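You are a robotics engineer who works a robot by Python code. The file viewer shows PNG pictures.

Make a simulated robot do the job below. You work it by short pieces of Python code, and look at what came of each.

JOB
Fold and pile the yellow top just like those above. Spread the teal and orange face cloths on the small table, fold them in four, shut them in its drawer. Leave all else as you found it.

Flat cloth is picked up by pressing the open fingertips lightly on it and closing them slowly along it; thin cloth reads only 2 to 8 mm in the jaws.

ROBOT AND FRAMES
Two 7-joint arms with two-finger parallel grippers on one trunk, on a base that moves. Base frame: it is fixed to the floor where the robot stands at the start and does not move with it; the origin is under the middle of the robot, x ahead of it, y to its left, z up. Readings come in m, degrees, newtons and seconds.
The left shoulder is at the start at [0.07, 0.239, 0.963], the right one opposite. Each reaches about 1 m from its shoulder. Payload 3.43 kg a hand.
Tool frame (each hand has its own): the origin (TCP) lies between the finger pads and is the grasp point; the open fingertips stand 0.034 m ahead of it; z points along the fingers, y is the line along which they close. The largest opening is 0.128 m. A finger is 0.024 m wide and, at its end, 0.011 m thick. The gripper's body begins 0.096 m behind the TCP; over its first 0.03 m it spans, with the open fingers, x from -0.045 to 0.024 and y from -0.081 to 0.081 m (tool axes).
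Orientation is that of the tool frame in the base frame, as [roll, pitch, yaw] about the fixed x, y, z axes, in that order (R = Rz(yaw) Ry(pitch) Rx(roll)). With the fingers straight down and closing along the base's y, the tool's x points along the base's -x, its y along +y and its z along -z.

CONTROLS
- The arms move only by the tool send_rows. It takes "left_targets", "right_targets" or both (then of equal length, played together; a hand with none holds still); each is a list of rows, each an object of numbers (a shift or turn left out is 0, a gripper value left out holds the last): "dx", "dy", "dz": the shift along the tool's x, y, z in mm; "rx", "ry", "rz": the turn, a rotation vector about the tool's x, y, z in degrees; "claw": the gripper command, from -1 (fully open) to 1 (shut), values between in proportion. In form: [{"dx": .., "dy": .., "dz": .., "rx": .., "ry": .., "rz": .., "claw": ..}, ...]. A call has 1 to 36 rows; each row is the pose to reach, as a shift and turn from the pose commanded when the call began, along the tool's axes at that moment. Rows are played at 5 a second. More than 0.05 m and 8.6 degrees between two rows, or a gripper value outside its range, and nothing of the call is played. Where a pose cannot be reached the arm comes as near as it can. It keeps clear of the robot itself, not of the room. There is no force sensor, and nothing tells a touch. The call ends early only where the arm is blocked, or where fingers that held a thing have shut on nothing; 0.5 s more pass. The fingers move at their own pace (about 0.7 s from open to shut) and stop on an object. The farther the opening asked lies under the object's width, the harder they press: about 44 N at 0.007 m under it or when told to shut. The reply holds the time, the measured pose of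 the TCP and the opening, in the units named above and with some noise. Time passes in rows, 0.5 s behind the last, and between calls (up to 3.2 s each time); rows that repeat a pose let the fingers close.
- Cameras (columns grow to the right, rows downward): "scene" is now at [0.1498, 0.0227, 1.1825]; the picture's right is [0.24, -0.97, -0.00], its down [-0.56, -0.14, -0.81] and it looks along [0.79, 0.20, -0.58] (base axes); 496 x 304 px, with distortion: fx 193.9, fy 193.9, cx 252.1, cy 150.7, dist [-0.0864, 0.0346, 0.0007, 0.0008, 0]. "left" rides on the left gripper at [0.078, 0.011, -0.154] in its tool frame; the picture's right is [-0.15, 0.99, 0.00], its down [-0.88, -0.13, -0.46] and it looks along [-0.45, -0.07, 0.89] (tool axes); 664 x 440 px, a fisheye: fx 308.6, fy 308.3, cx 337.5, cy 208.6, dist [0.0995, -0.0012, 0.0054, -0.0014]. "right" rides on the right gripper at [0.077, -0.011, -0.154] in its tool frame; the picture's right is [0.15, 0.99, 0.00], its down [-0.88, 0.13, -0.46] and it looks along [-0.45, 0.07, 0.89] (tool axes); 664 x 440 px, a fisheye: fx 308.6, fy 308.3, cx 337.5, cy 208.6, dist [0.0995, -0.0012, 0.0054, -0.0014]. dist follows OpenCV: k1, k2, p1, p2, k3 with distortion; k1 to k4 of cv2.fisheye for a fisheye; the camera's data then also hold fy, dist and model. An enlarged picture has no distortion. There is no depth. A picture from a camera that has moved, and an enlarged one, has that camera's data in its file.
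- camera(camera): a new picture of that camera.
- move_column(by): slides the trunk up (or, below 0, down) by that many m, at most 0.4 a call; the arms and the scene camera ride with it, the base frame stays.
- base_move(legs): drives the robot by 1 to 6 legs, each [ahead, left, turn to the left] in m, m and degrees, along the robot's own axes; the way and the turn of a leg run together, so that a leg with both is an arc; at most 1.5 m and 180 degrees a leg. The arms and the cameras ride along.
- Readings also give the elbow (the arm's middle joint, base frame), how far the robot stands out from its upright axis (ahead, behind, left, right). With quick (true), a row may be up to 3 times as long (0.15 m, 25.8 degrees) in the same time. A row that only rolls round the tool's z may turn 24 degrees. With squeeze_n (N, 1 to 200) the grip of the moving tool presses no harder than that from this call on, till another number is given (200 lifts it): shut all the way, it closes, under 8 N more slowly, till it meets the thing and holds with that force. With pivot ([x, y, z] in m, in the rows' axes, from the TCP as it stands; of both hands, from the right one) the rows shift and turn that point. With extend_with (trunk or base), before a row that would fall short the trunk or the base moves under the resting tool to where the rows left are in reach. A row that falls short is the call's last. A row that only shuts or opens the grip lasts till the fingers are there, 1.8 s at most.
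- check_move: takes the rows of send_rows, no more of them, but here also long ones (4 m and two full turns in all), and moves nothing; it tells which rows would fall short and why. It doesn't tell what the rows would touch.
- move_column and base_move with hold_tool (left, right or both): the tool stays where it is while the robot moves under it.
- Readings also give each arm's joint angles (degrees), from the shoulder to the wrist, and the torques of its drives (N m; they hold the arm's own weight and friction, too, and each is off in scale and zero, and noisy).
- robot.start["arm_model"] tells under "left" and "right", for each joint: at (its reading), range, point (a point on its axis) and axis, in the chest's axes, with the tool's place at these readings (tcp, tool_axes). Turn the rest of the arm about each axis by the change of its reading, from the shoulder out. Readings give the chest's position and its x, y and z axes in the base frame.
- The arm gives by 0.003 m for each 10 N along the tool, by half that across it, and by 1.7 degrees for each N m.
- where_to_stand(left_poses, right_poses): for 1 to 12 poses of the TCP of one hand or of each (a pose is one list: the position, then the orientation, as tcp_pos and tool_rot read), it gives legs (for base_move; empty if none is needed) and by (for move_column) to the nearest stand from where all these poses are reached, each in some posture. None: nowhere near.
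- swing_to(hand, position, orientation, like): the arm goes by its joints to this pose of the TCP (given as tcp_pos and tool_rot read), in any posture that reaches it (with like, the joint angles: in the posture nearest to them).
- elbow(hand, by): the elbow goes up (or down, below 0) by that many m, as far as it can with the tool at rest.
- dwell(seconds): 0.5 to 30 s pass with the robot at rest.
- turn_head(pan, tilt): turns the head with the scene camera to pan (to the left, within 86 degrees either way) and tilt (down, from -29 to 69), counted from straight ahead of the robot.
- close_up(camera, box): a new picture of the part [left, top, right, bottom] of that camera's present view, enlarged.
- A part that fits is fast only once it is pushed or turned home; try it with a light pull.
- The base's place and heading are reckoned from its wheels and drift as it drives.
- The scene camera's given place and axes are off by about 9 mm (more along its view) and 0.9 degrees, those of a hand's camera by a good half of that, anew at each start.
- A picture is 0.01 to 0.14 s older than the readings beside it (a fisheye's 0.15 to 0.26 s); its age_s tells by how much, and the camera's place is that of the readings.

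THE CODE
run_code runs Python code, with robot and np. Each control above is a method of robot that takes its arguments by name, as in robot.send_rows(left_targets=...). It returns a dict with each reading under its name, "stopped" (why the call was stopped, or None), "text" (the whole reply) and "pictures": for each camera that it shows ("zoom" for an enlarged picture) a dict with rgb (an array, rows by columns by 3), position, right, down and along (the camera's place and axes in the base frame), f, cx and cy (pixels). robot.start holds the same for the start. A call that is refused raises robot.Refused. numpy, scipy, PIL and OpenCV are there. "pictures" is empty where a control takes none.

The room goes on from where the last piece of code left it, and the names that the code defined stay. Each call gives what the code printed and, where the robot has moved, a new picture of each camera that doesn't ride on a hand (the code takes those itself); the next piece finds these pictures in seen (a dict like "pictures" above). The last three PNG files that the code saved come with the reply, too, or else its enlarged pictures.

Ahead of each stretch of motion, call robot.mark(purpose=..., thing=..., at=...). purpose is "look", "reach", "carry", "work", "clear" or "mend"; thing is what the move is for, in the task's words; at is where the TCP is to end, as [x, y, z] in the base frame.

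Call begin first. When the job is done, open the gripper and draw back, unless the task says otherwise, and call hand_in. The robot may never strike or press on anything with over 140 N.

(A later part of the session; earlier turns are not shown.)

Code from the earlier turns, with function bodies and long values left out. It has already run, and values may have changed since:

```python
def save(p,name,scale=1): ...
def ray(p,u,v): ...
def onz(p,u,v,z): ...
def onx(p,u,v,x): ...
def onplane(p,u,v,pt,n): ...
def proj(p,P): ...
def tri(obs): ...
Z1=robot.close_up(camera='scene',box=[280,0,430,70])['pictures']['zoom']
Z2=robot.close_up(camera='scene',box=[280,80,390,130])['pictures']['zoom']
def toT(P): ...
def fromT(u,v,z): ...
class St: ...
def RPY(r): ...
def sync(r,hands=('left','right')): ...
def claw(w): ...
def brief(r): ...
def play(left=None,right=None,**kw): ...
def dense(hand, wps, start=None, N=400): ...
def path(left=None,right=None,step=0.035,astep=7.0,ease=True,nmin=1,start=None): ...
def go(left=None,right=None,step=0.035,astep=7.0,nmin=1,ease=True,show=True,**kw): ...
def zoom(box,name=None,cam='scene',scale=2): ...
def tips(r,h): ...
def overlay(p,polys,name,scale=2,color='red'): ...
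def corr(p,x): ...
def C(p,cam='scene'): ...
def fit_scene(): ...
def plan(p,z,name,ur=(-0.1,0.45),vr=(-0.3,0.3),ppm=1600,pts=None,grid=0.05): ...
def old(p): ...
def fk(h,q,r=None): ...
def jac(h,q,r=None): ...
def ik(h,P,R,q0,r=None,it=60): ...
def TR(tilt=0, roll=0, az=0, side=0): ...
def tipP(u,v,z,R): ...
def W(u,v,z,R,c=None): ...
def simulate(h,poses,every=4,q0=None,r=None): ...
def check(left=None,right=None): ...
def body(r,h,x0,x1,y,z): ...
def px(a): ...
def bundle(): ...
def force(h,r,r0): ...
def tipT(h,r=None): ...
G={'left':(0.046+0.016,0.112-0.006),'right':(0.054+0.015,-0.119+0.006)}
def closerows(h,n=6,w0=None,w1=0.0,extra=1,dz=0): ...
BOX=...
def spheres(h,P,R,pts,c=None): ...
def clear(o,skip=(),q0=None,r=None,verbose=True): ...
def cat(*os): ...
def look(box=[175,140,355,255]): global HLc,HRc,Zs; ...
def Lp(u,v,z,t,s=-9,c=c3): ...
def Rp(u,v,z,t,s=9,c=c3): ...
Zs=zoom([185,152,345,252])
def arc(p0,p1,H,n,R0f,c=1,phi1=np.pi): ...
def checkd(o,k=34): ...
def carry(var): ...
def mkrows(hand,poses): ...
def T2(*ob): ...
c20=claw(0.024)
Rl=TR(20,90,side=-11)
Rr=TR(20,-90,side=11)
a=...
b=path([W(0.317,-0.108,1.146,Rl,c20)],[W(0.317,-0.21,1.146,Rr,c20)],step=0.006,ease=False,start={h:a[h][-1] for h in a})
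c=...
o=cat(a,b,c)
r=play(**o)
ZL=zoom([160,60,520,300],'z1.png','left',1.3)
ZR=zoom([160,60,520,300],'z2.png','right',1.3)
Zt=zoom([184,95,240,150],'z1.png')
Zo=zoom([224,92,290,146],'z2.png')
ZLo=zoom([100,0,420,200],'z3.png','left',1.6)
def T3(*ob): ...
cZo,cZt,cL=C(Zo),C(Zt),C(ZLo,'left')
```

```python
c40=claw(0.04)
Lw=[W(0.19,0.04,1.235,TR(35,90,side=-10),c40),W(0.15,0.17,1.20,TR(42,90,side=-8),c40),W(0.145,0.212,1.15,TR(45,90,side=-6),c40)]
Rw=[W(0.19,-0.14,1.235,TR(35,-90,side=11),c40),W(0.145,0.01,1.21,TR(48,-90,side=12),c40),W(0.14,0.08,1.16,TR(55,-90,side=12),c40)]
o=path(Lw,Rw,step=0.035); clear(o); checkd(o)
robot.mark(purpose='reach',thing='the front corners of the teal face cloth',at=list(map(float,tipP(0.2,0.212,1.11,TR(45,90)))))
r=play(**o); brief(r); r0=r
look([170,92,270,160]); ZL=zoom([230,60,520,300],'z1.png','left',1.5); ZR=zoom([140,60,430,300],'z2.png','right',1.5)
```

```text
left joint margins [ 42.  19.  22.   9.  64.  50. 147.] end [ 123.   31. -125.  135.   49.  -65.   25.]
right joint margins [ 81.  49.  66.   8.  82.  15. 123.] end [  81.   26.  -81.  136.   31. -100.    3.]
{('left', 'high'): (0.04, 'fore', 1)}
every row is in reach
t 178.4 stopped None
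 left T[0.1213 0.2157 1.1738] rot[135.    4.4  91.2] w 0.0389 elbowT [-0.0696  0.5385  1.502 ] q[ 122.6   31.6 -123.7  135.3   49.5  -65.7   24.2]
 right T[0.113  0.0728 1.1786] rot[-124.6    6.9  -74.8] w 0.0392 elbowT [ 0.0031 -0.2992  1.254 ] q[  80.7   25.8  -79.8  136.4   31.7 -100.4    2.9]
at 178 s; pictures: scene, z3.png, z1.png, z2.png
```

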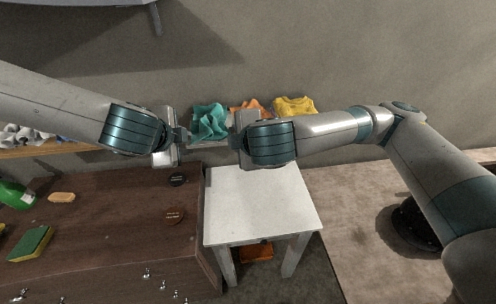

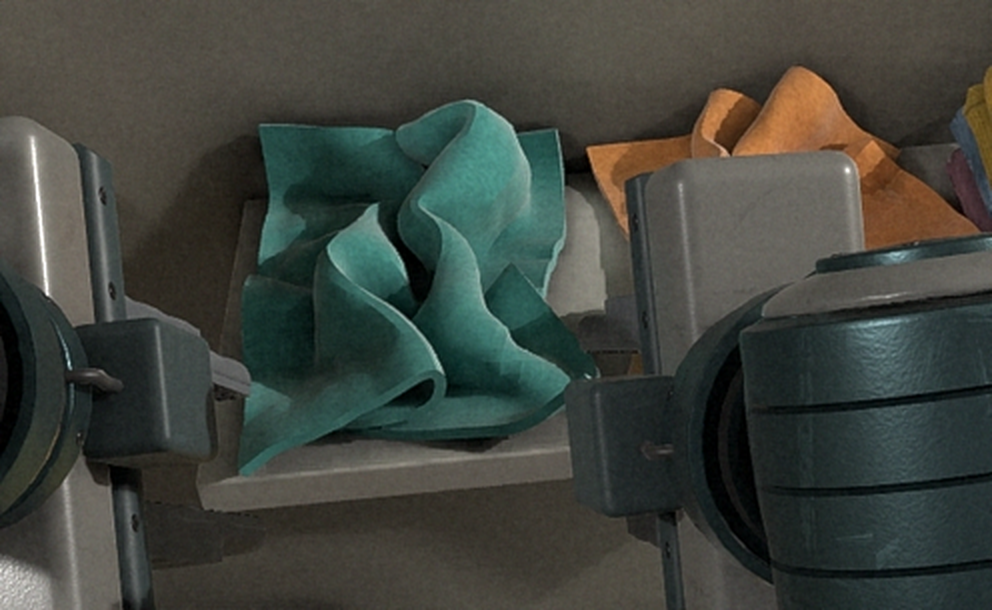

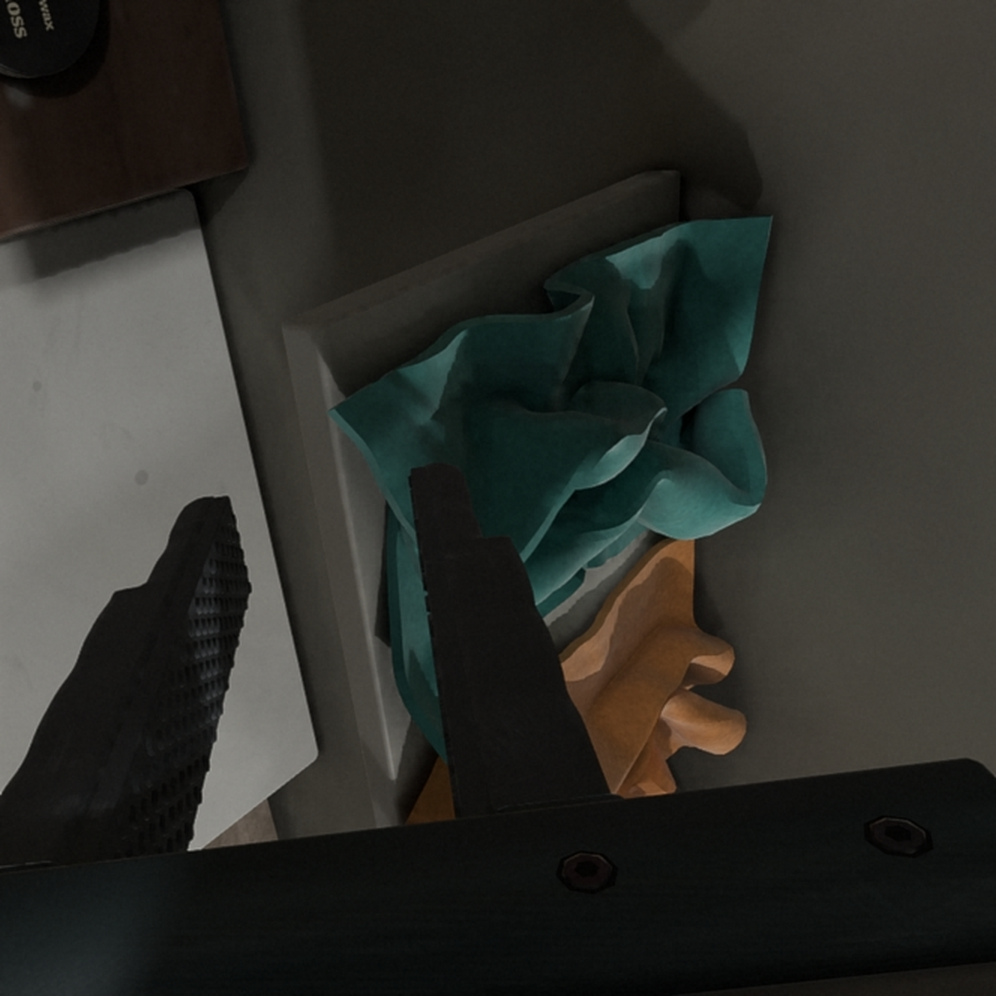

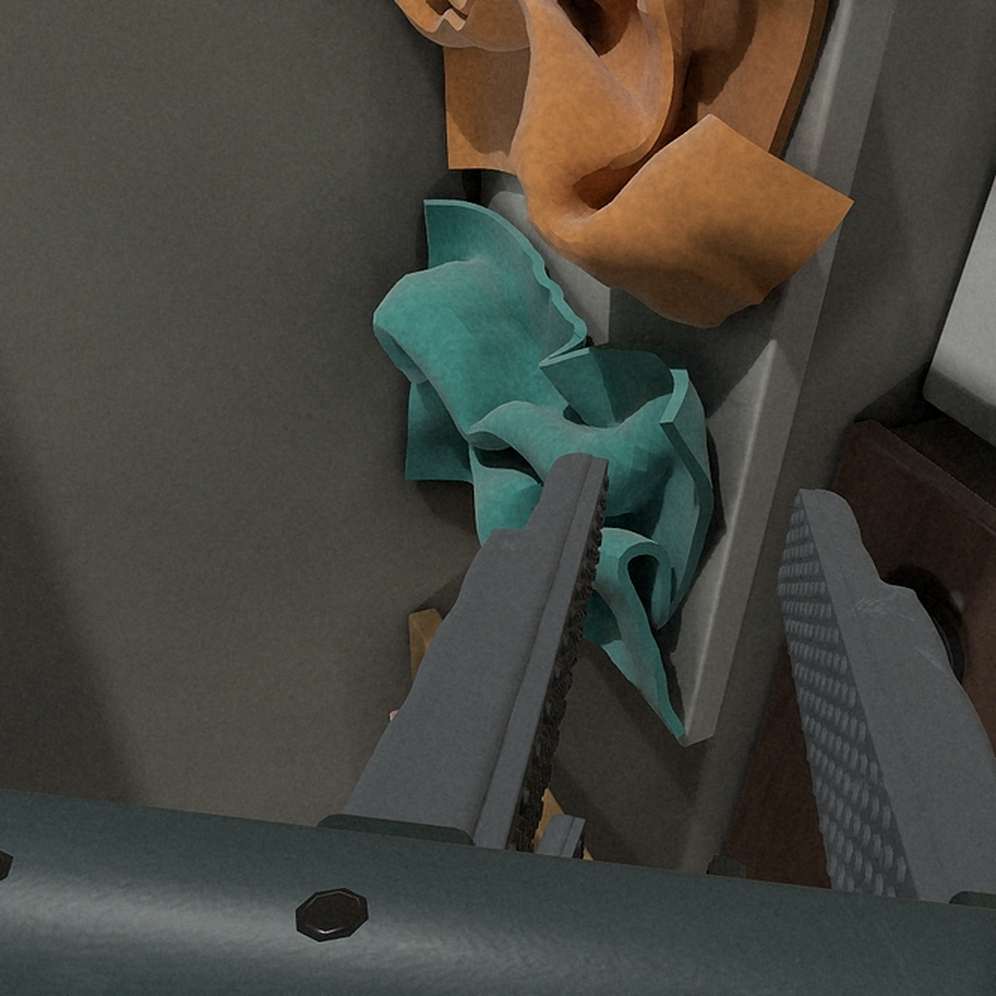

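```python
cL,cR,cS=C(ZL,'left'),C(ZR,'right'),C(Zs)
print('teal FL',T3((cL,1.5,329,411),(cR,1.5,682,738),(cS,2,241,473)))
print('teal FR top',T3((cR,1.5,661,423),(cZt,2,684,435)),'tip',T3((cR,1.5,670,421),(cZt,2,702,447)))
print('teal FR kink',T3((cR,1.5,686,370),(cZt,2,692,410)))
print('teal R pleat',T3((cR,1.5,541,365),(cZt,2,580,310)))
print('teal F edge low',T3((cR,1.5,712,500),(cZt,2,600,506)))
print('teal loop',T3((cR,1.5,650,541),(cZt,2,500,432)))
print('teal BL',T3((cL,1.5,772,215),(cR,1.5,405,479),(cS,2,260,124)),'BR',T3((cR,1.5,424,199),(cS,2,557,129)))
print('or FL a',T3((cR,1.5,853,203),(cZo,2,406,581)),'b',T3((cR,1.5,712,114),(cZo,2,430,459)),'c',T3((cR,1.5,762,302),(cZo,2,245,497)))
Zn=zoom([300,130,410,240],'z1.png','right',1.5)
Zp=zoom([330,20,440,130],'z2.png','right',1.5)
```

```text
teal FL (array([0.1867, 0.2183, 1.1095]), [0.0004, 0.0005, 0.0007])
teal FR top (array([0.1985, 0.0908, 1.1301]), [0.0001, 0.0001]) tip (array([0.1905, 0.0859, 1.1321]), [0.0006, 0.0006])
teal FR kink (array([0.2234, 0.0879, 1.1132]), [0.006, 0.006])
teal R pleat (array([0.2945, 0.1211, 1.1162]), [0.0022, 0.0022])
teal F edge low (array([0.1942, 0.1182, 1.1101]), [0.0001, 0.0001])
teal loop (array([0.218 , 0.1466, 1.1186]), [0.0039, 0.0039])
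teal BL (array([0.3897, 0.2213, 1.1394]), [0.0008, 0.0003, 0.0007]) BR (array([0.3942, 0.093 , 1.1237]), [0.0003, 0.0003])
or FL a (array([0.1806, 0.0273, 1.0961]), [0.0004, 0.0004]) b (array([0.2102, 0.0157, 1.1189]), [0.0005, 0.0005]) c (array([0.2264, 0.0707, 1.0885]), [0.0077, 0.0077])
at 178 s; pictures: z1.png, z2.png
```

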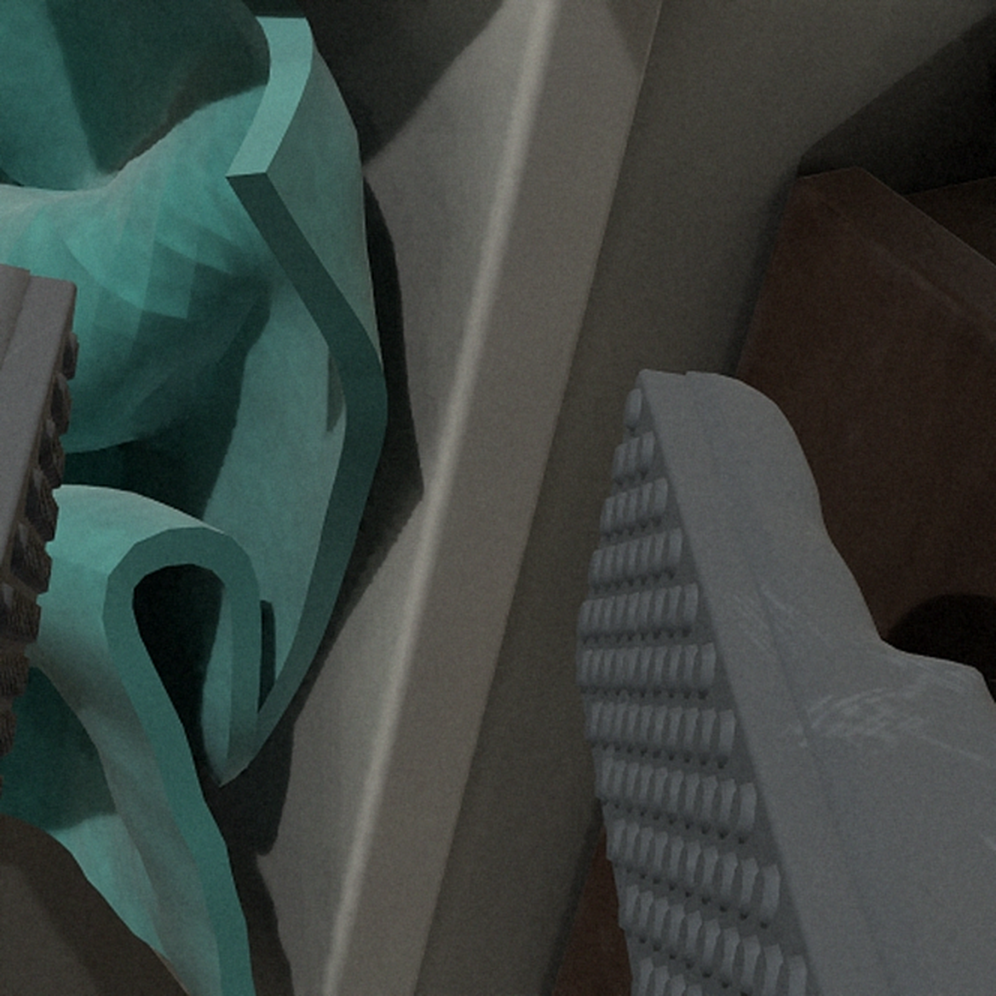

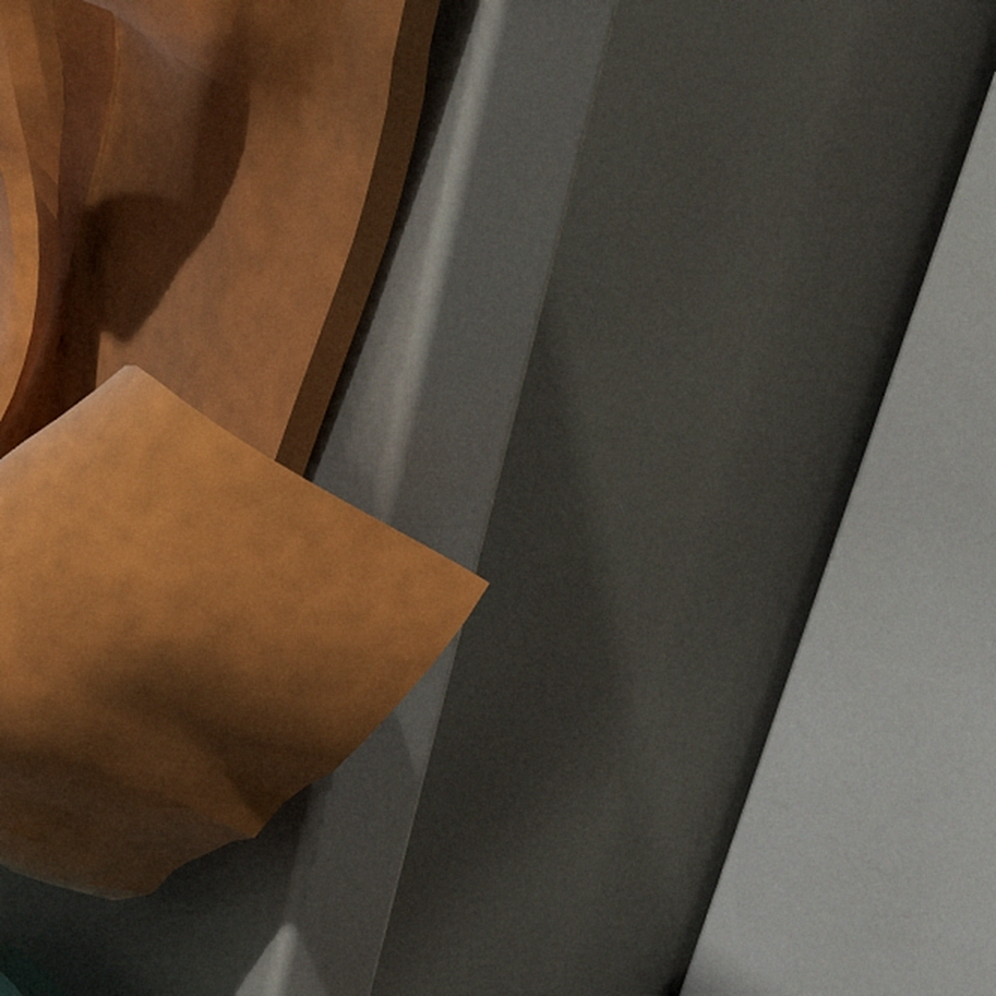

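```python
print('shelf FL top',T3((cL,1.5,300,325),(cR,1.5,697,742),(cS,2,199,484)))
Rl=TR(25,90,az=-20); Rr=TR(45,-90,az=33)
cl,cr=claw(0.031),claw(0.025)
dR=np.array([0.6,0.385,-0.7]); nR=np.array([0.59,0.385,0.707]); PR=np.array([0.194,0.088,1.131])+0.019*dR
Lw=[W(0.185,0.218,1.14,Rl,cl),W(0.196,0.2145,1.1135,Rl,cl)]
Rw=[W(*(PR-0.04*dR+0.003*nR),Rr,cr),W(*(PR+0.003*nR),Rr,cr)]
o=path(Lw,Rw,step=0.014,astep=6); clear(o,skip=('shelf',)); checkd(o)
r=play(**o); brief(r)
for h in G: print(h,tipT(h),force(h,r,r0))
ZL=zoom([240,100,440,260],'z1.png','left',1.2); ZR=zoom([240,100,440,260],'z2.png','right',1.2)
```

```text
shelf FL top (array([0.1964, 0.2374, 1.0947]), [0.0016, 0.0018, 0.0033])
left joint margins [ 43.  51.  17.  12.  74.  53. 142.] end [ 124.   28. -130.  111.   88.  -46.  -29.]
right joint margins [ 85.  51.  66.   9. 111.  19. 139.] end [ 83.  32. -81. 117.  50. -70. -33.]
{('left', 'high'): (0.047, 'fore', 5)}
every row is in reach
t 180.8 stopped None
 left T[0.1826 0.2193 1.1446] rot[154.8   0.2  75.5] w 0.0330 elbowT [-0.0602  0.5316  1.492 ] q[ 120.6   30.5 -124.6  111.8   85.1  -50.3  -28.2]
 right T[0.1872 0.0829 1.1433] rot[-135.1    0.1  -51.5] w 0.0258 elbowT [-0.0137 -0.3388  1.269 ] q[ 82.6  31.7 -80.6 118.1  50.1 -71.  -33.1]
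left [0.1962 0.2143 1.1138] [-0.5047  0.2138 -3.636 ]
right [0.2073 0.096  1.1192] [-1.2067 -1.2764 -0.586 ]
at 181 s; pictures: scene, z1.png, z2.png
```

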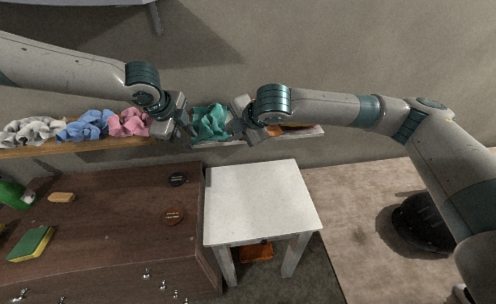

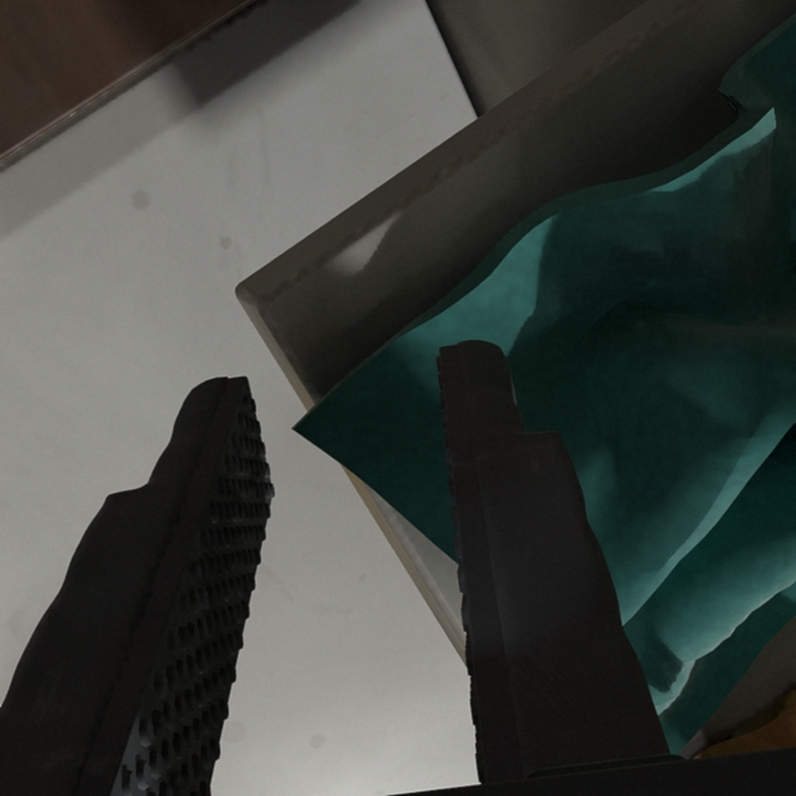

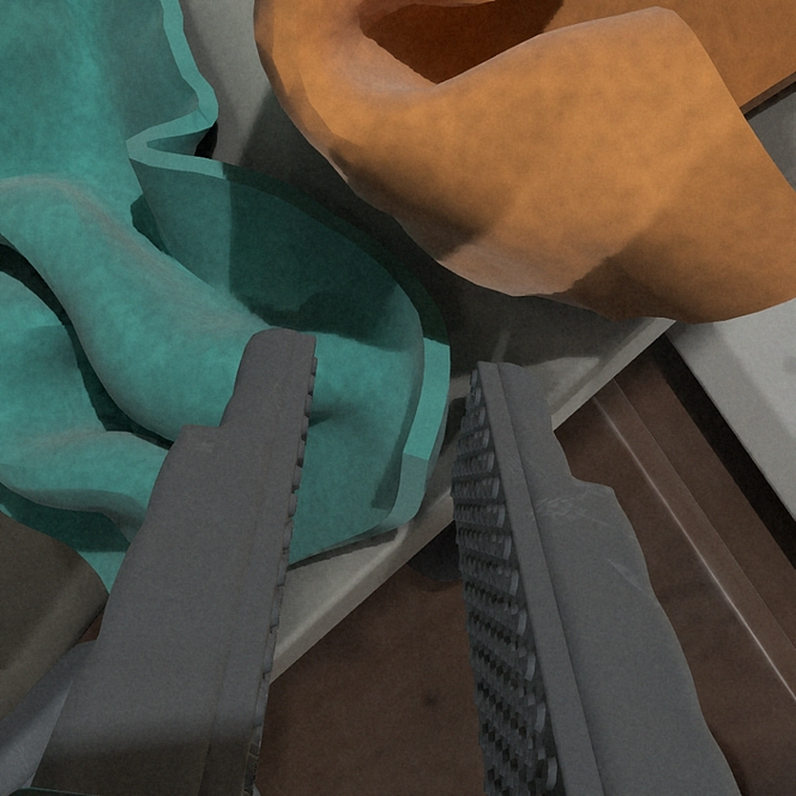

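```python
n=5
b={'left':[W(0.196+0.0125*k,0.2145-0.0045*k,1.1125-0.0068*k,Rl,claw(0.031*(1-k))) for k in np.arange(1,n+1)/n],
   'right':[W(*(PR+0.003*nR*(1-k)),Rr,claw(0.025*(1-k))) for k in np.arange(1,n+1)/n]}
for h in b: b[h].append(b[h][-1])
r=play(**b); brief(r)
for h in G: print(h,tipT(h),force(h,r,r0))
ZL=zoom([240,100,440,260],'z1.png','left',1.2); ZR=zoom([240,100,440,260],'z2.png','right',1.2)
```

```text
t 182.1 stopped None
 left T[0.1943 0.2149 1.1372] rot[155.1  -0.1  75.4] w 0.0000 elbowT [-0.0522  0.5208  1.489 ] q[ 119.6   29.  -125.2  109.3   85.6  -49.5  -29.3]
 right T[0.1852 0.0814 1.1416] rot[-135.1    0.2  -51.6] w 0.0025 elbowT [-0.0139 -0.3408  1.271 ] q[ 82.8  32.  -81.3 118.5  49.9 -70.6 -32.5]
left [0.2078 0.21   1.1064] [ 0.2863  0.0374 -4.536 ]
right [0.2053 0.0946 1.1175] [ 0.9378  0.7939 -2.4744]
at 182 s; pictures: scene, z1.png, z2.png
```

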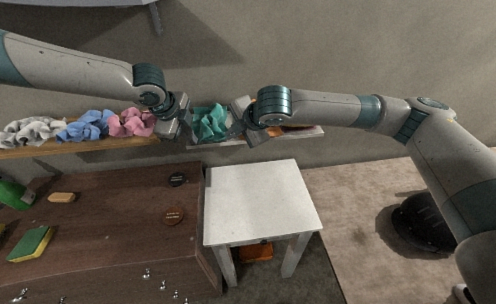

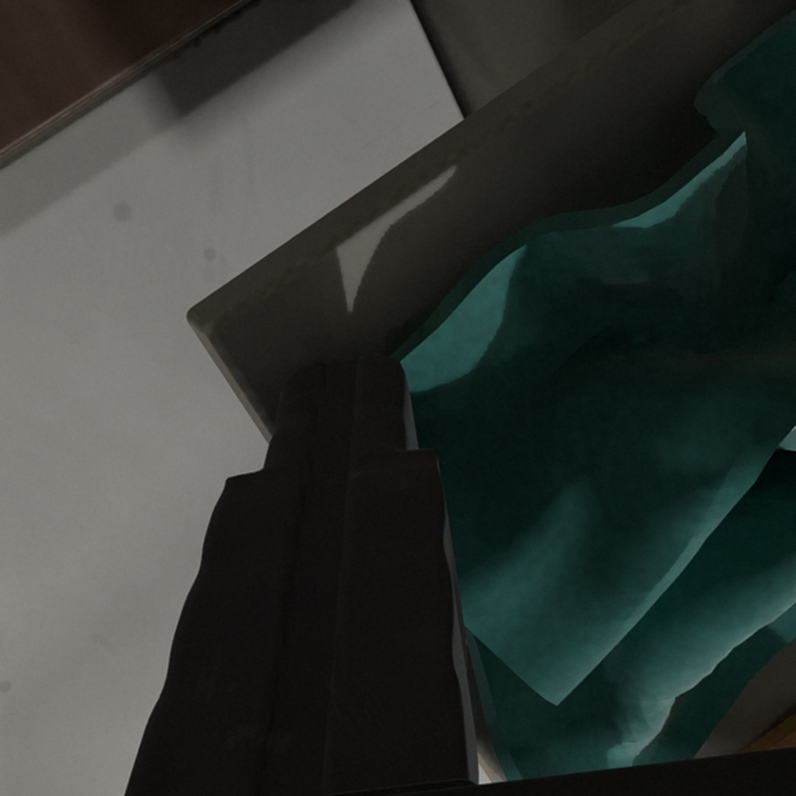

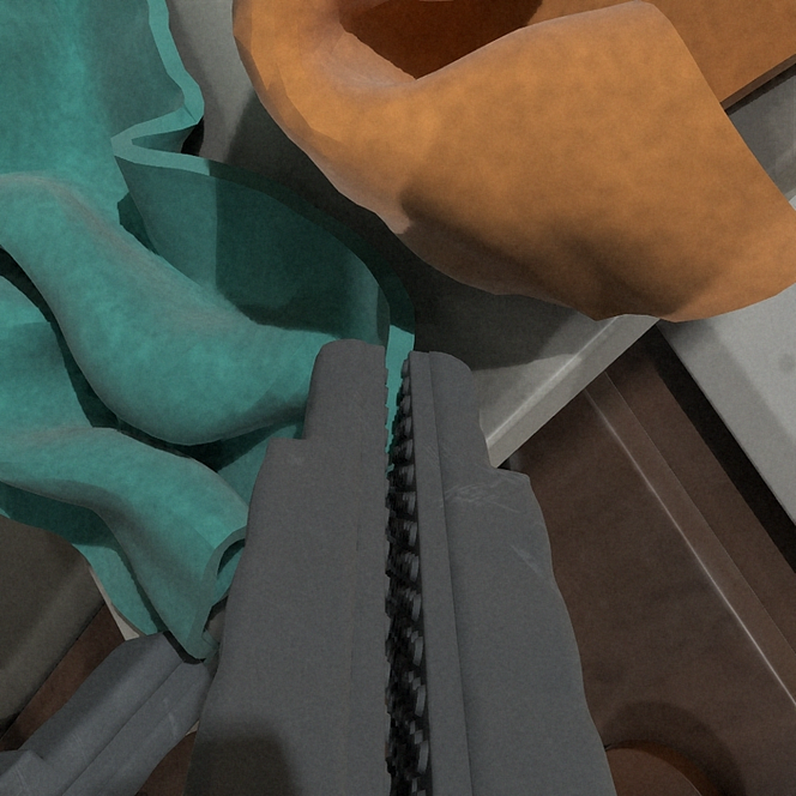

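```python
robot.mark(purpose='mend',thing='the left corner of the teal face cloth',at=list(map(float,tipP(0.215,0.21,1.107,Rl))))
r=go([W(0.198,0.214,1.128,Rl,claw(0.04))],None,step=0.008,nmin=3,ease=False)
ZL=zoom([220,90,480,290],'z1.png','left',1.5); Zs=zoom([165,110,235,160],'z2.png'); ZR=zoom([200,180,340,300],'z3.png','right',1.2)
```

```text
t 183.7 stopped None
 left T[0.1844 0.2188 1.159 ] rot[155.1   0.   75.5] w 0.0398 elbowT [-0.0634  0.5299  1.501 ] q[ 121.8   30.3 -124.1  110.9   87.7  -51.2  -30.1]
 right T[0.1856 0.0818 1.1416] rot[-135.1    0.2  -51.6] w 0.0025 elbowT [-0.0139 -0.3408  1.271 ] q[ 82.8  31.9 -81.3 118.4  49.9 -70.6 -32.5]
at 184 s; pictures: scene, z1.png, z2.png, z3.png
```

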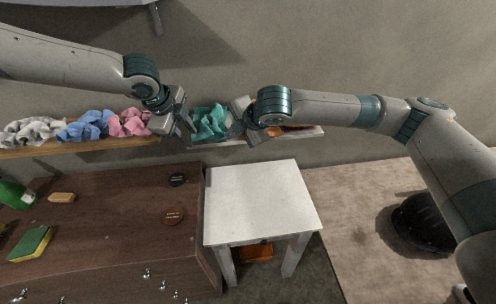

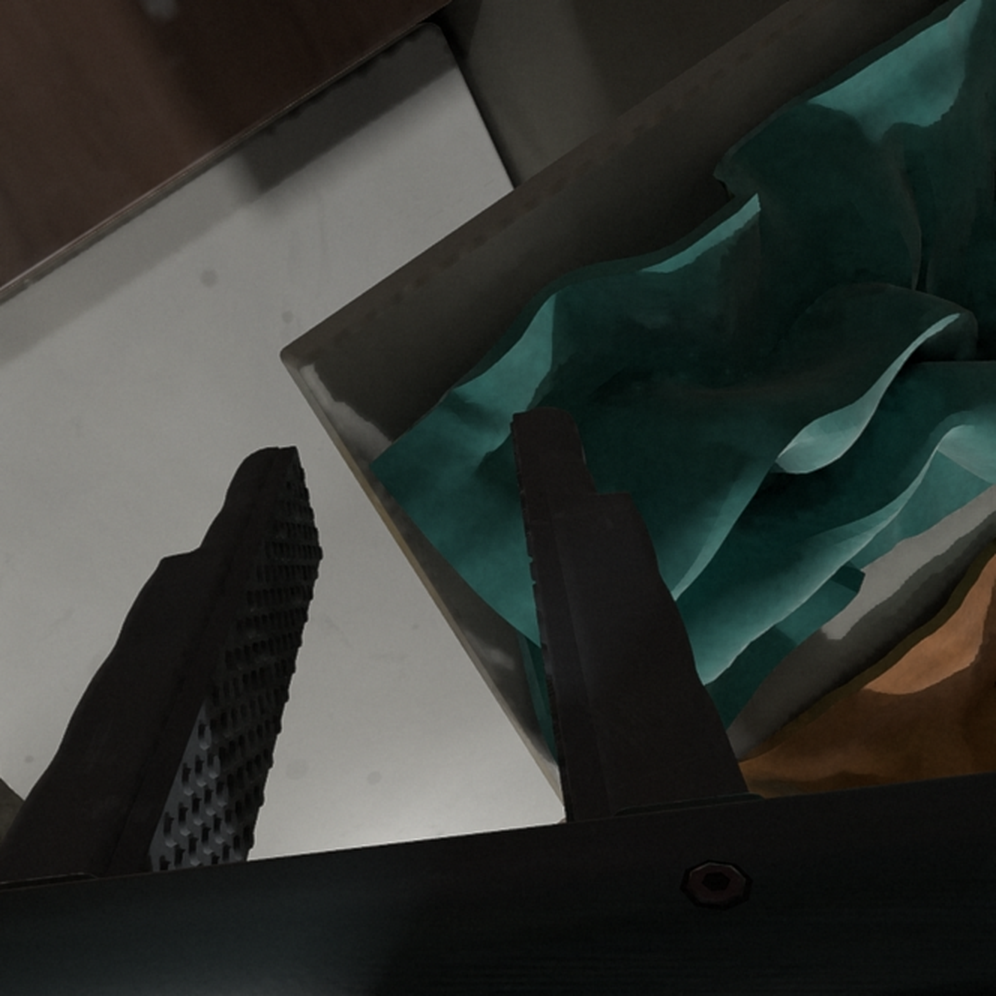

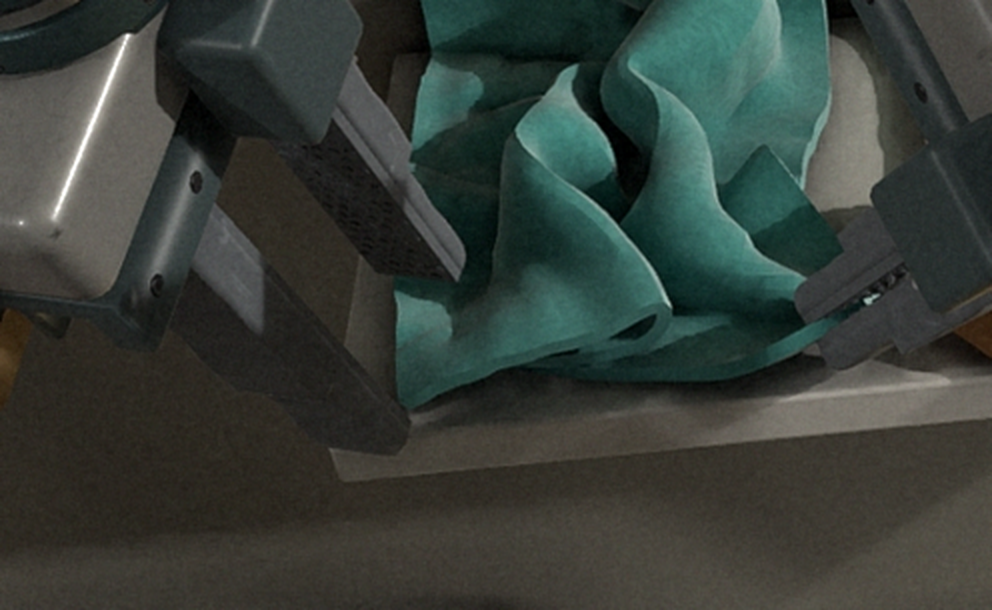

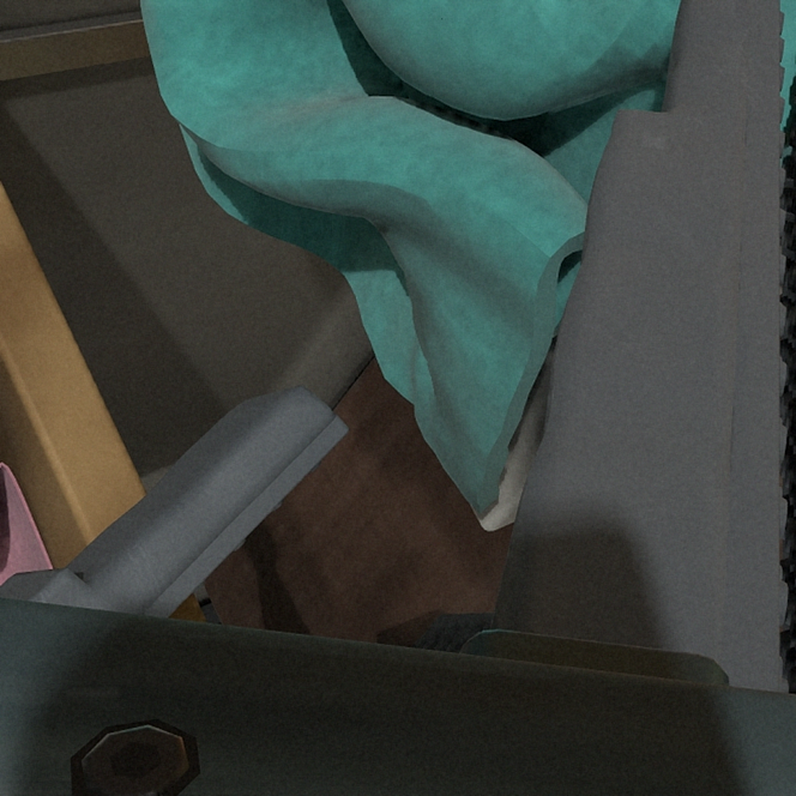

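```python
cL2,cR2,cS2=C(ZL,'left'),C(ZR,'right'),C(Zs)
print('corner',T3((cL2,1.5,369,465),(cR2,1.2,480,517)))
print('shelf corner',T3((cL2,1.5,284,355),(cR2,1.2,487,529),(cS2,2,330,452)))
for z in (1.095,1.098,1.101):
    print(z,'L',[toT(onz(cL2,a/1.5,b/1.5,z)).round(4) for a,b in [(292,358),(480,672),(516,186)]],'S',[toT(onz(cS2,a/2,b/2,z)).round(4) for a,b in [(333,447),(700,409),(392,62)]])
```

```text
corner (array([0.195 , 0.2155, 1.1117]), [0.0003, 0.0003])
shelf corner (array([0.1957, 0.2391, 1.0966]), [0.0008, 0.0017, 0.0011])
1.095 L [array([0.1962, 0.2373, 1.095 ]), array([0.1939, 0.1434, 1.095 ]), array([0.2566, 0.2401, 1.095 ])] S [array([0.1979, 0.2381, 1.095 ]), array([0.1984, 0.1379, 1.095 ]), array([0.3977, 0.2393, 1.095 ])]
1.098 L [array([0.1958, 0.2383, 1.098 ]), array([0.1935, 0.1457, 1.098 ]), array([0.2553, 0.241 , 1.098 ])] S [array([0.1943, 0.237 , 1.098 ]), array([0.1948, 0.1375, 1.098 ]), array([0.3926, 0.2382, 1.098 ])]
1.101 L [array([0.1953, 0.2393, 1.101 ]), array([0.193, 0.148, 1.101]), array([0.254, 0.242, 1.101])] S [array([0.1906, 0.2359, 1.101 ]), array([0.1912, 0.1372, 1.101 ]), array([0.3876, 0.2372, 1.101 ])]
at 184 s; pictures: none, as the robot has not moved
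```

```python
ZS=1.0975; BOX['shelf']=((0.193,-0.24,1.079),(0.40,0.24,1.098))
def Wf(u,v,z,R,w,finger='low',c=None):
    # pose by the inner tip edge of the lower (or upper) finger
    y=R.apply([0,1,0]); y=y if y[2]>0 else -y
    P=fromT(u,v,z)+(y*w/2 if finger=='low' else -y*w/2)
    return (P-R.apply([0,0,.034]),R,claw(w) if c is None else c)
Rl=TR(48,90,az=-8)
a=path([Wf(0.172,0.212,1.108,TR(40,90,az=-12),0.032),Wf(0.183,0.209,1.101,Rl,0.03),Wf(0.195,0.207,1.102,Rl,0.03),Wf(0.203,0.206,1.1063,Rl,0.03),Wf(0.215,0.205,1.107,Rl,0.03)],None,step=0.009,astep=6)
clear(a,skip=('shelf',)); checkd(a)
r=play(**a); print(tipT('left'),force('left',r,r0))
ZL=zoom([240,100,440,260],'z1.png','left',1.2); ZR=zoom([200,180,340,300],'z3.png','right',1.2)
```

```text
left joint margins [ 48.  52.  21.  16.  82.  51. 149.] end [ 115.   29. -125.  122.   43.  -61.   15.]
{}
every row is in reach
[0.209  0.2046 1.117 ] [-27.4476   1.983   -5.419 ]
at 186 s; pictures: scene, z1.png, z3.png
```

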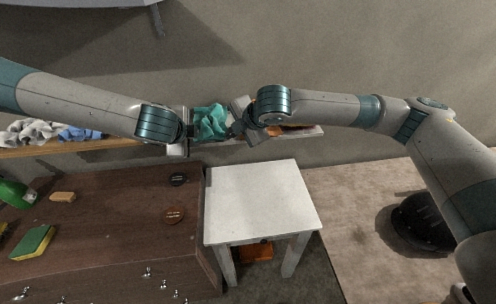

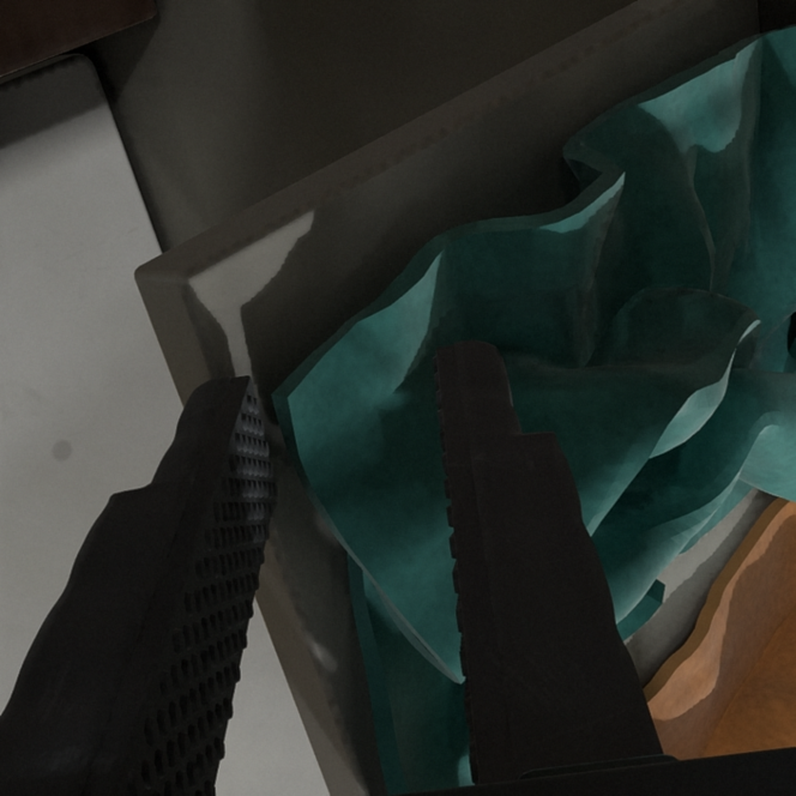

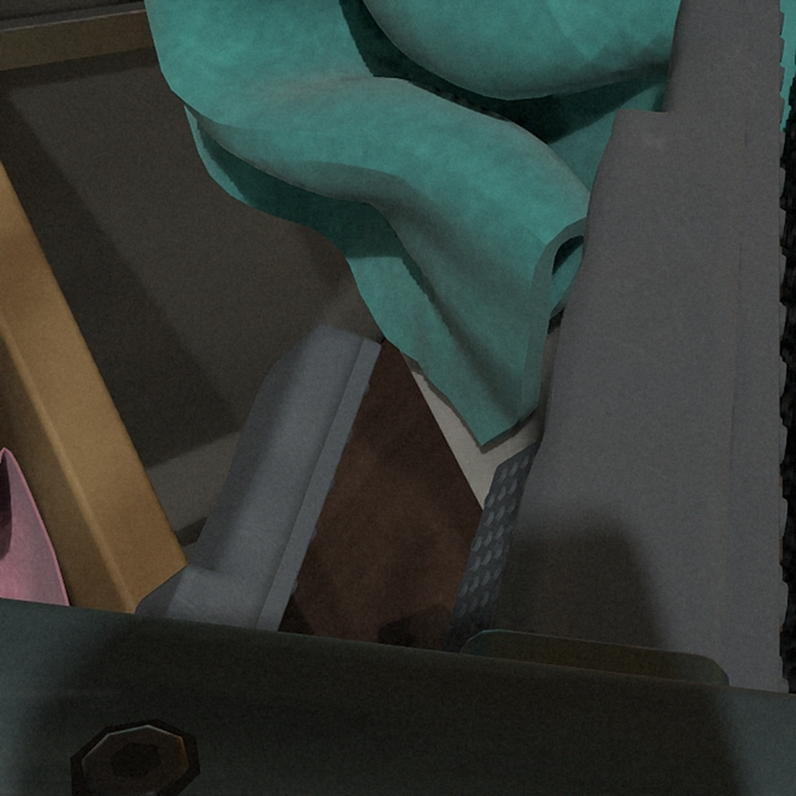

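```python
r=go([Wf(0.193,0.206,1.107,Rl,0.03),Wf(0.193,0.206,1.111,Rl,0.03)],None,step=0.008,ease=False,show=False); print(tipT('left'),force('left',r,r0))
ZL=zoom([240,100,440,260],'z1.png','left',1.2); ZR=zoom([200,180,340,300],'z3.png','right',1.2); Zs=zoom([175,115,225,152],'z2.png')
```

```text
[0.2025 0.2041 1.1225] [ 4.8477 -2.3003 -5.0072]
at 187 s; pictures: scene, z1.png, z3.png, z2.png
```

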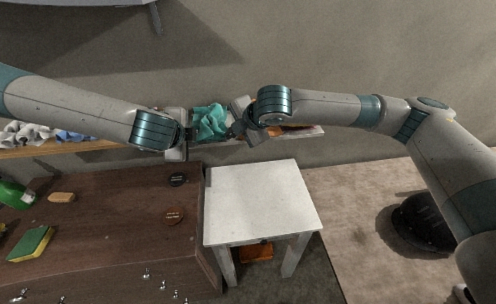

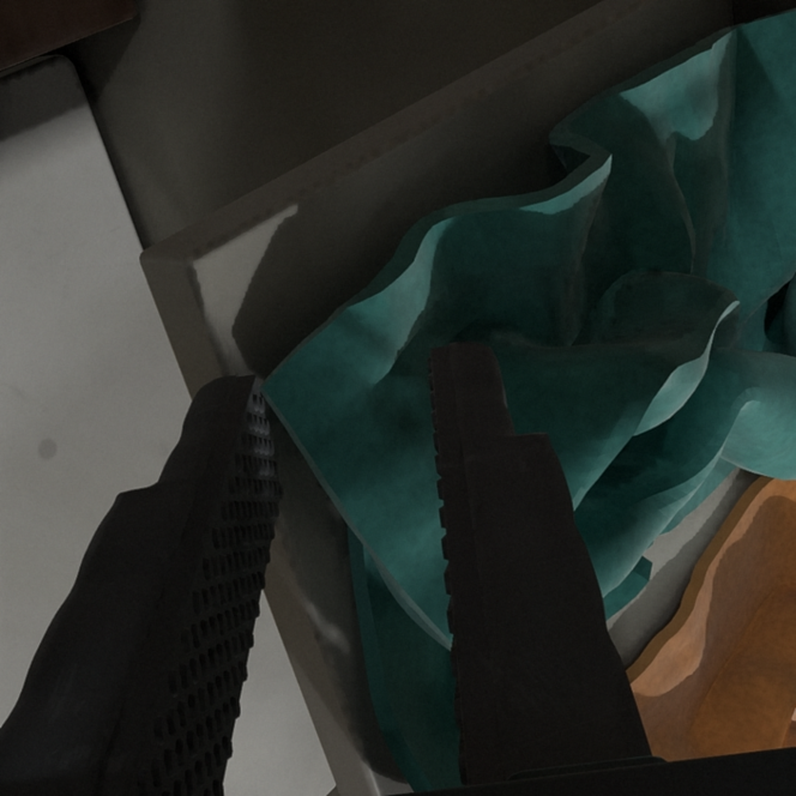

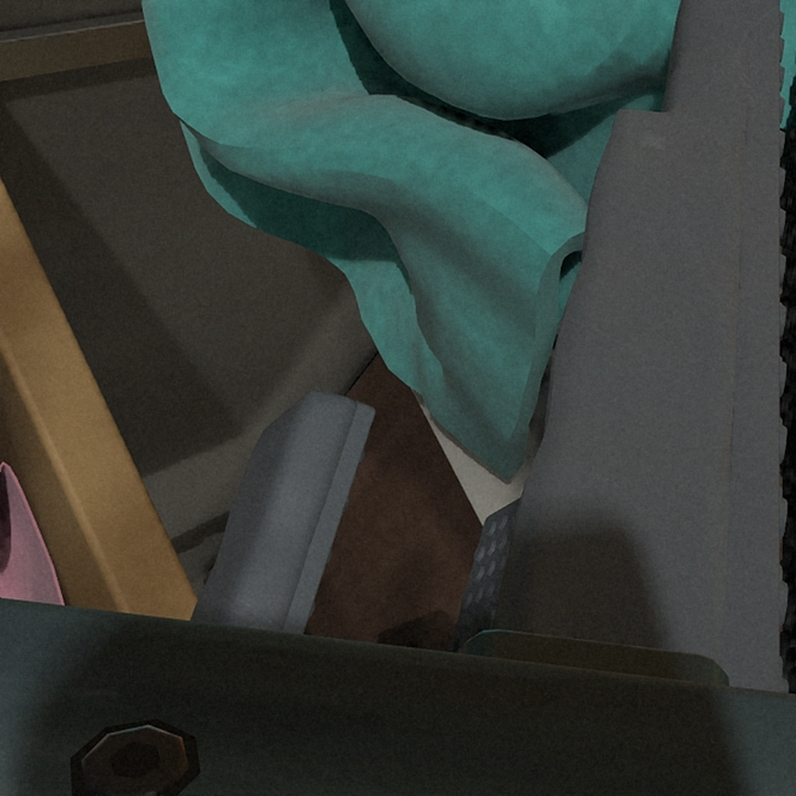

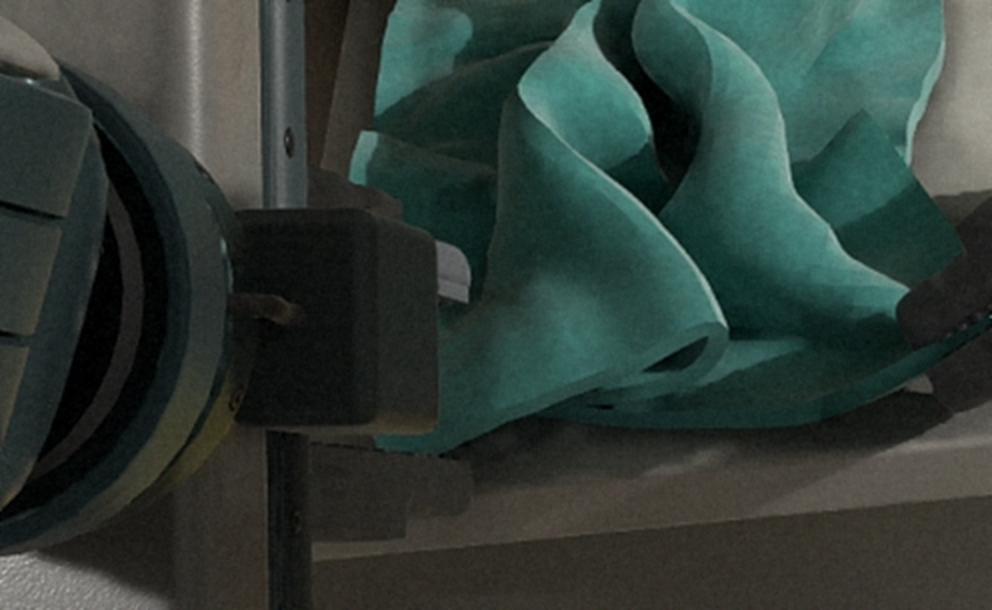

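```python
cn,e=T3((C(ZL,'left'),1.2,263,383),(C(ZR,'right'),1.2,508,481)); print(cn,e)
ZS=1.0995
Rl=TR(40,90,az=-15); d=np.array([np.cos(np.radians(15)),-np.sin(np.radians(15))])
pin=cn[:2]+0.025*d+np.array([0,-0.002]); print(pin)
a=path([Wf(pin[0]-0.004,pin[1],1.128,TR(43,90,az=-12),0.05,'up'),Wf(pin[0],pin[1],1.112,Rl,0.064,'up'),Wf(pin[0],pin[1],1.1012,Rl,0.064,'up')],None,step=0.008,astep=5)
for p,R,c in a['left']:
    w=0.064*(1-c); y=R.apply([0,1,0]); y=y if y[2]>0 else -y
    print(toT(p+R.apply([0,0,.034])-y*w/2).round(3),round(w,3))
clear(a,skip=('shelf',)); checkd(a)
```

```text
[0.1985 0.2122 1.1057] [0.0004, 0.0004]
[0.2226 0.2037]
[0.189 0.208 1.104] 0.038
[0.183 0.212 1.093] 0.05
[0.18  0.214 1.085] 0.056
[0.177 0.216 1.076] 0.061
[0.175 0.216 1.068] 0.064
[0.175 0.216 1.063] 0.064
[0.175 0.216 1.06 ] 0.064
left joint margins [ 53.  53.  20.  19. 114.  54. 159.] end [ 115.   32. -127.  122.   49.  -53.    4.]
{}
every row is in reach
at 187 s; pictures: scene
```

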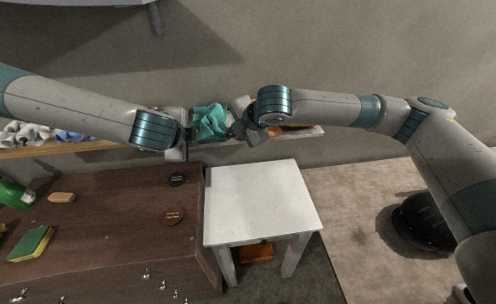

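```python
a=path([Wf(pin[0]-0.009,pin[1]+0.001,1.134,TR(45,90,az=-10),0.052,'up'),Wf(pin[0]-0.001,pin[1],1.116,Rl,0.064,'up'),Wf(pin[0],pin[1],1.1012,Rl,0.064,'up')],None,step=0.007,astep=5)
b={'left':[Wf(*(pin-0.026*k*d),1.1012,Rl,0.064-0.042*k,'up') for k in np.arange(1,7)/6]}
pe=pin-0.026*d
b['left']+=[Wf(*(pe-0.001*d),1.102,Rl,0.013,'up'),Wf(*(pe-0.002*d),1.104,Rl,0.005,'up'),Wf(*(pe-0.003*d),1.107,Rl,0.003,'up',c=1),Wf(*(pe-0.003*d),1.108,Rl,0.003,'up',c=1)]
r=play(**a); print(tipT('left'),force('left',r,r0))
r=play(**b); brief(r); print(tipT('left'),force('left',r,r0))
ZL=zoom([240,100,440,260],'z1.png','left',1.2); ZR=zoom([200,180,340,300],'z3.png','right',1.2)
```

```text
[0.1989 0.2096 1.0835] [ 3.1886 -0.4392  0.9625]
t 191.7 stopped None
 left T[0.1723 0.2171 1.1333] rot[139.7   0.1  80.4] w 0.0028 elbowT [-0.0572  0.5534  1.4601] q[ 115.9   33.8 -123.1  124.1   52.5  -55.3    1. ]
 right T[0.1855 0.0819 1.1418] rot[-135.1    0.2  -51.6] w 0.0025 elbowT [-0.0139 -0.3408  1.271 ] q[ 82.8  31.9 -81.3 118.4  49.9 -70.6 -32.5]
[0.1936 0.2113 1.1074] [ 3.295  -1.1709 -4.3193]
at 192 s; pictures: scene, z1.png, z3.png
```

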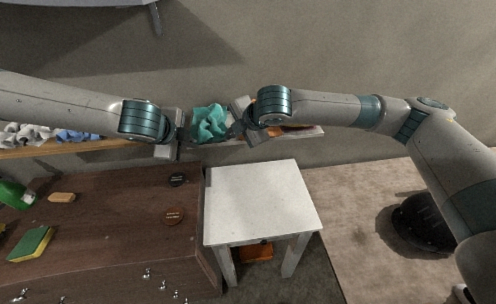

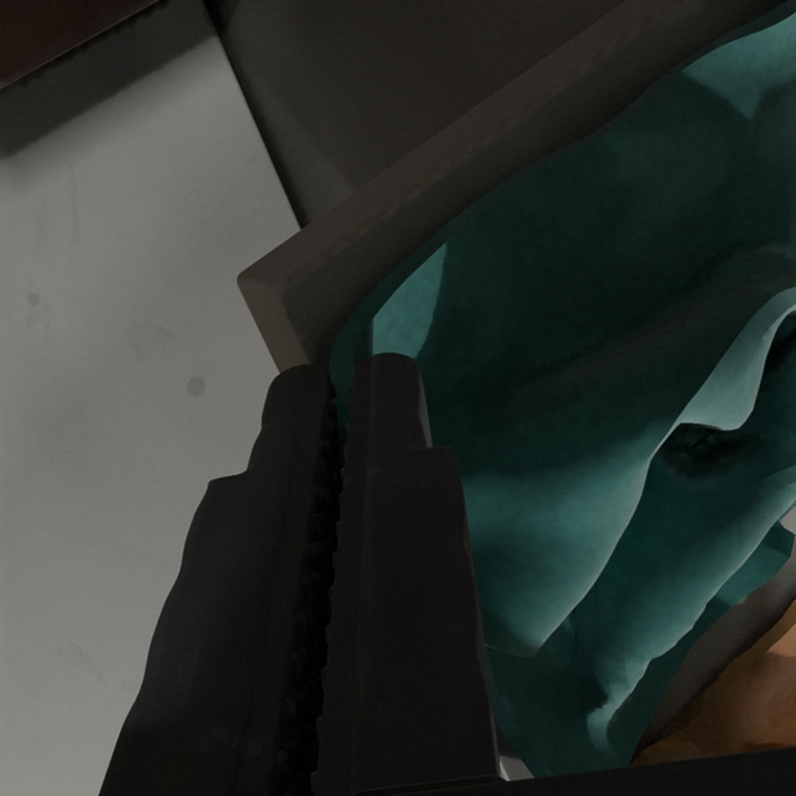

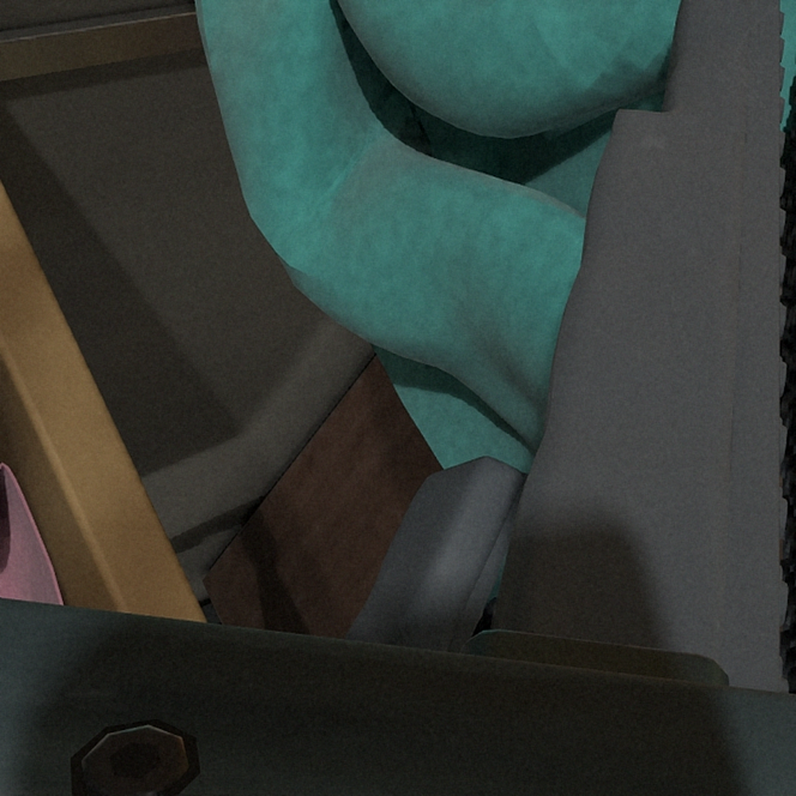

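```python
Lw=[W(0.16,0.225,1.155,TR(32,90,az=-12,side=-5),1),W(0.07,0.245,1.195,TR(18,90,az=-5,side=-14),1),W(-0.02,0.22,1.16,TR(5,90,side=-18),1)]
Rw=[W(0.165,0.085,1.16,TR(36,-90,az=24,side=5),1),W(0.07,0.06,1.195,TR(20,-90,az=10,side=14),1),W(-0.02,0.005,1.16,TR(5,-90,side=18),1)]
o=path(Lw,Rw,step=0.025,astep=6); clear(o); checkd(o)
robot.mark(purpose='carry',thing='the teal face cloth',at=list(map(float,Lw[-1][0])))
r=play(**o); brief(r)
look([110,90,330,260])
```

```text
left joint margins [ 38.  57.  24.  10.  55.  59. 151.] end [ 130.   44. -120.  134.  109.  -53.  -11.]
right joint margins [ 77.  54.  66.  10.  66.  26. 140.] end [ 89.  42. -69. 134.  98. -88.   3.]
{('left', 'shelf'): (0.058, 'finger', 0), ('right', 'shelf'): (0.057, 'finger', 0)}
every row is in reach
t 194.9 stopped None
 left T[-0.0229  0.2303  1.1923] rot[174.7  17.9  93.5] w 0.0028 elbowT [-0.1386  0.6154  1.511 ] q[ 130.1   44.2 -119.2  134.4  109.3  -53.3  -11.3]
 right T[-0.0229 -0.0055  1.1922] rot[-174.7   17.8  -82.8] w 0.0025 elbowT [-0.0509 -0.4025  1.323 ] q[ 89.7  41.4 -68.9 134.2  98.2 -87.6   3.3]
at 197 s; pictures: scene, z3.png, z1.png, z2.png
```

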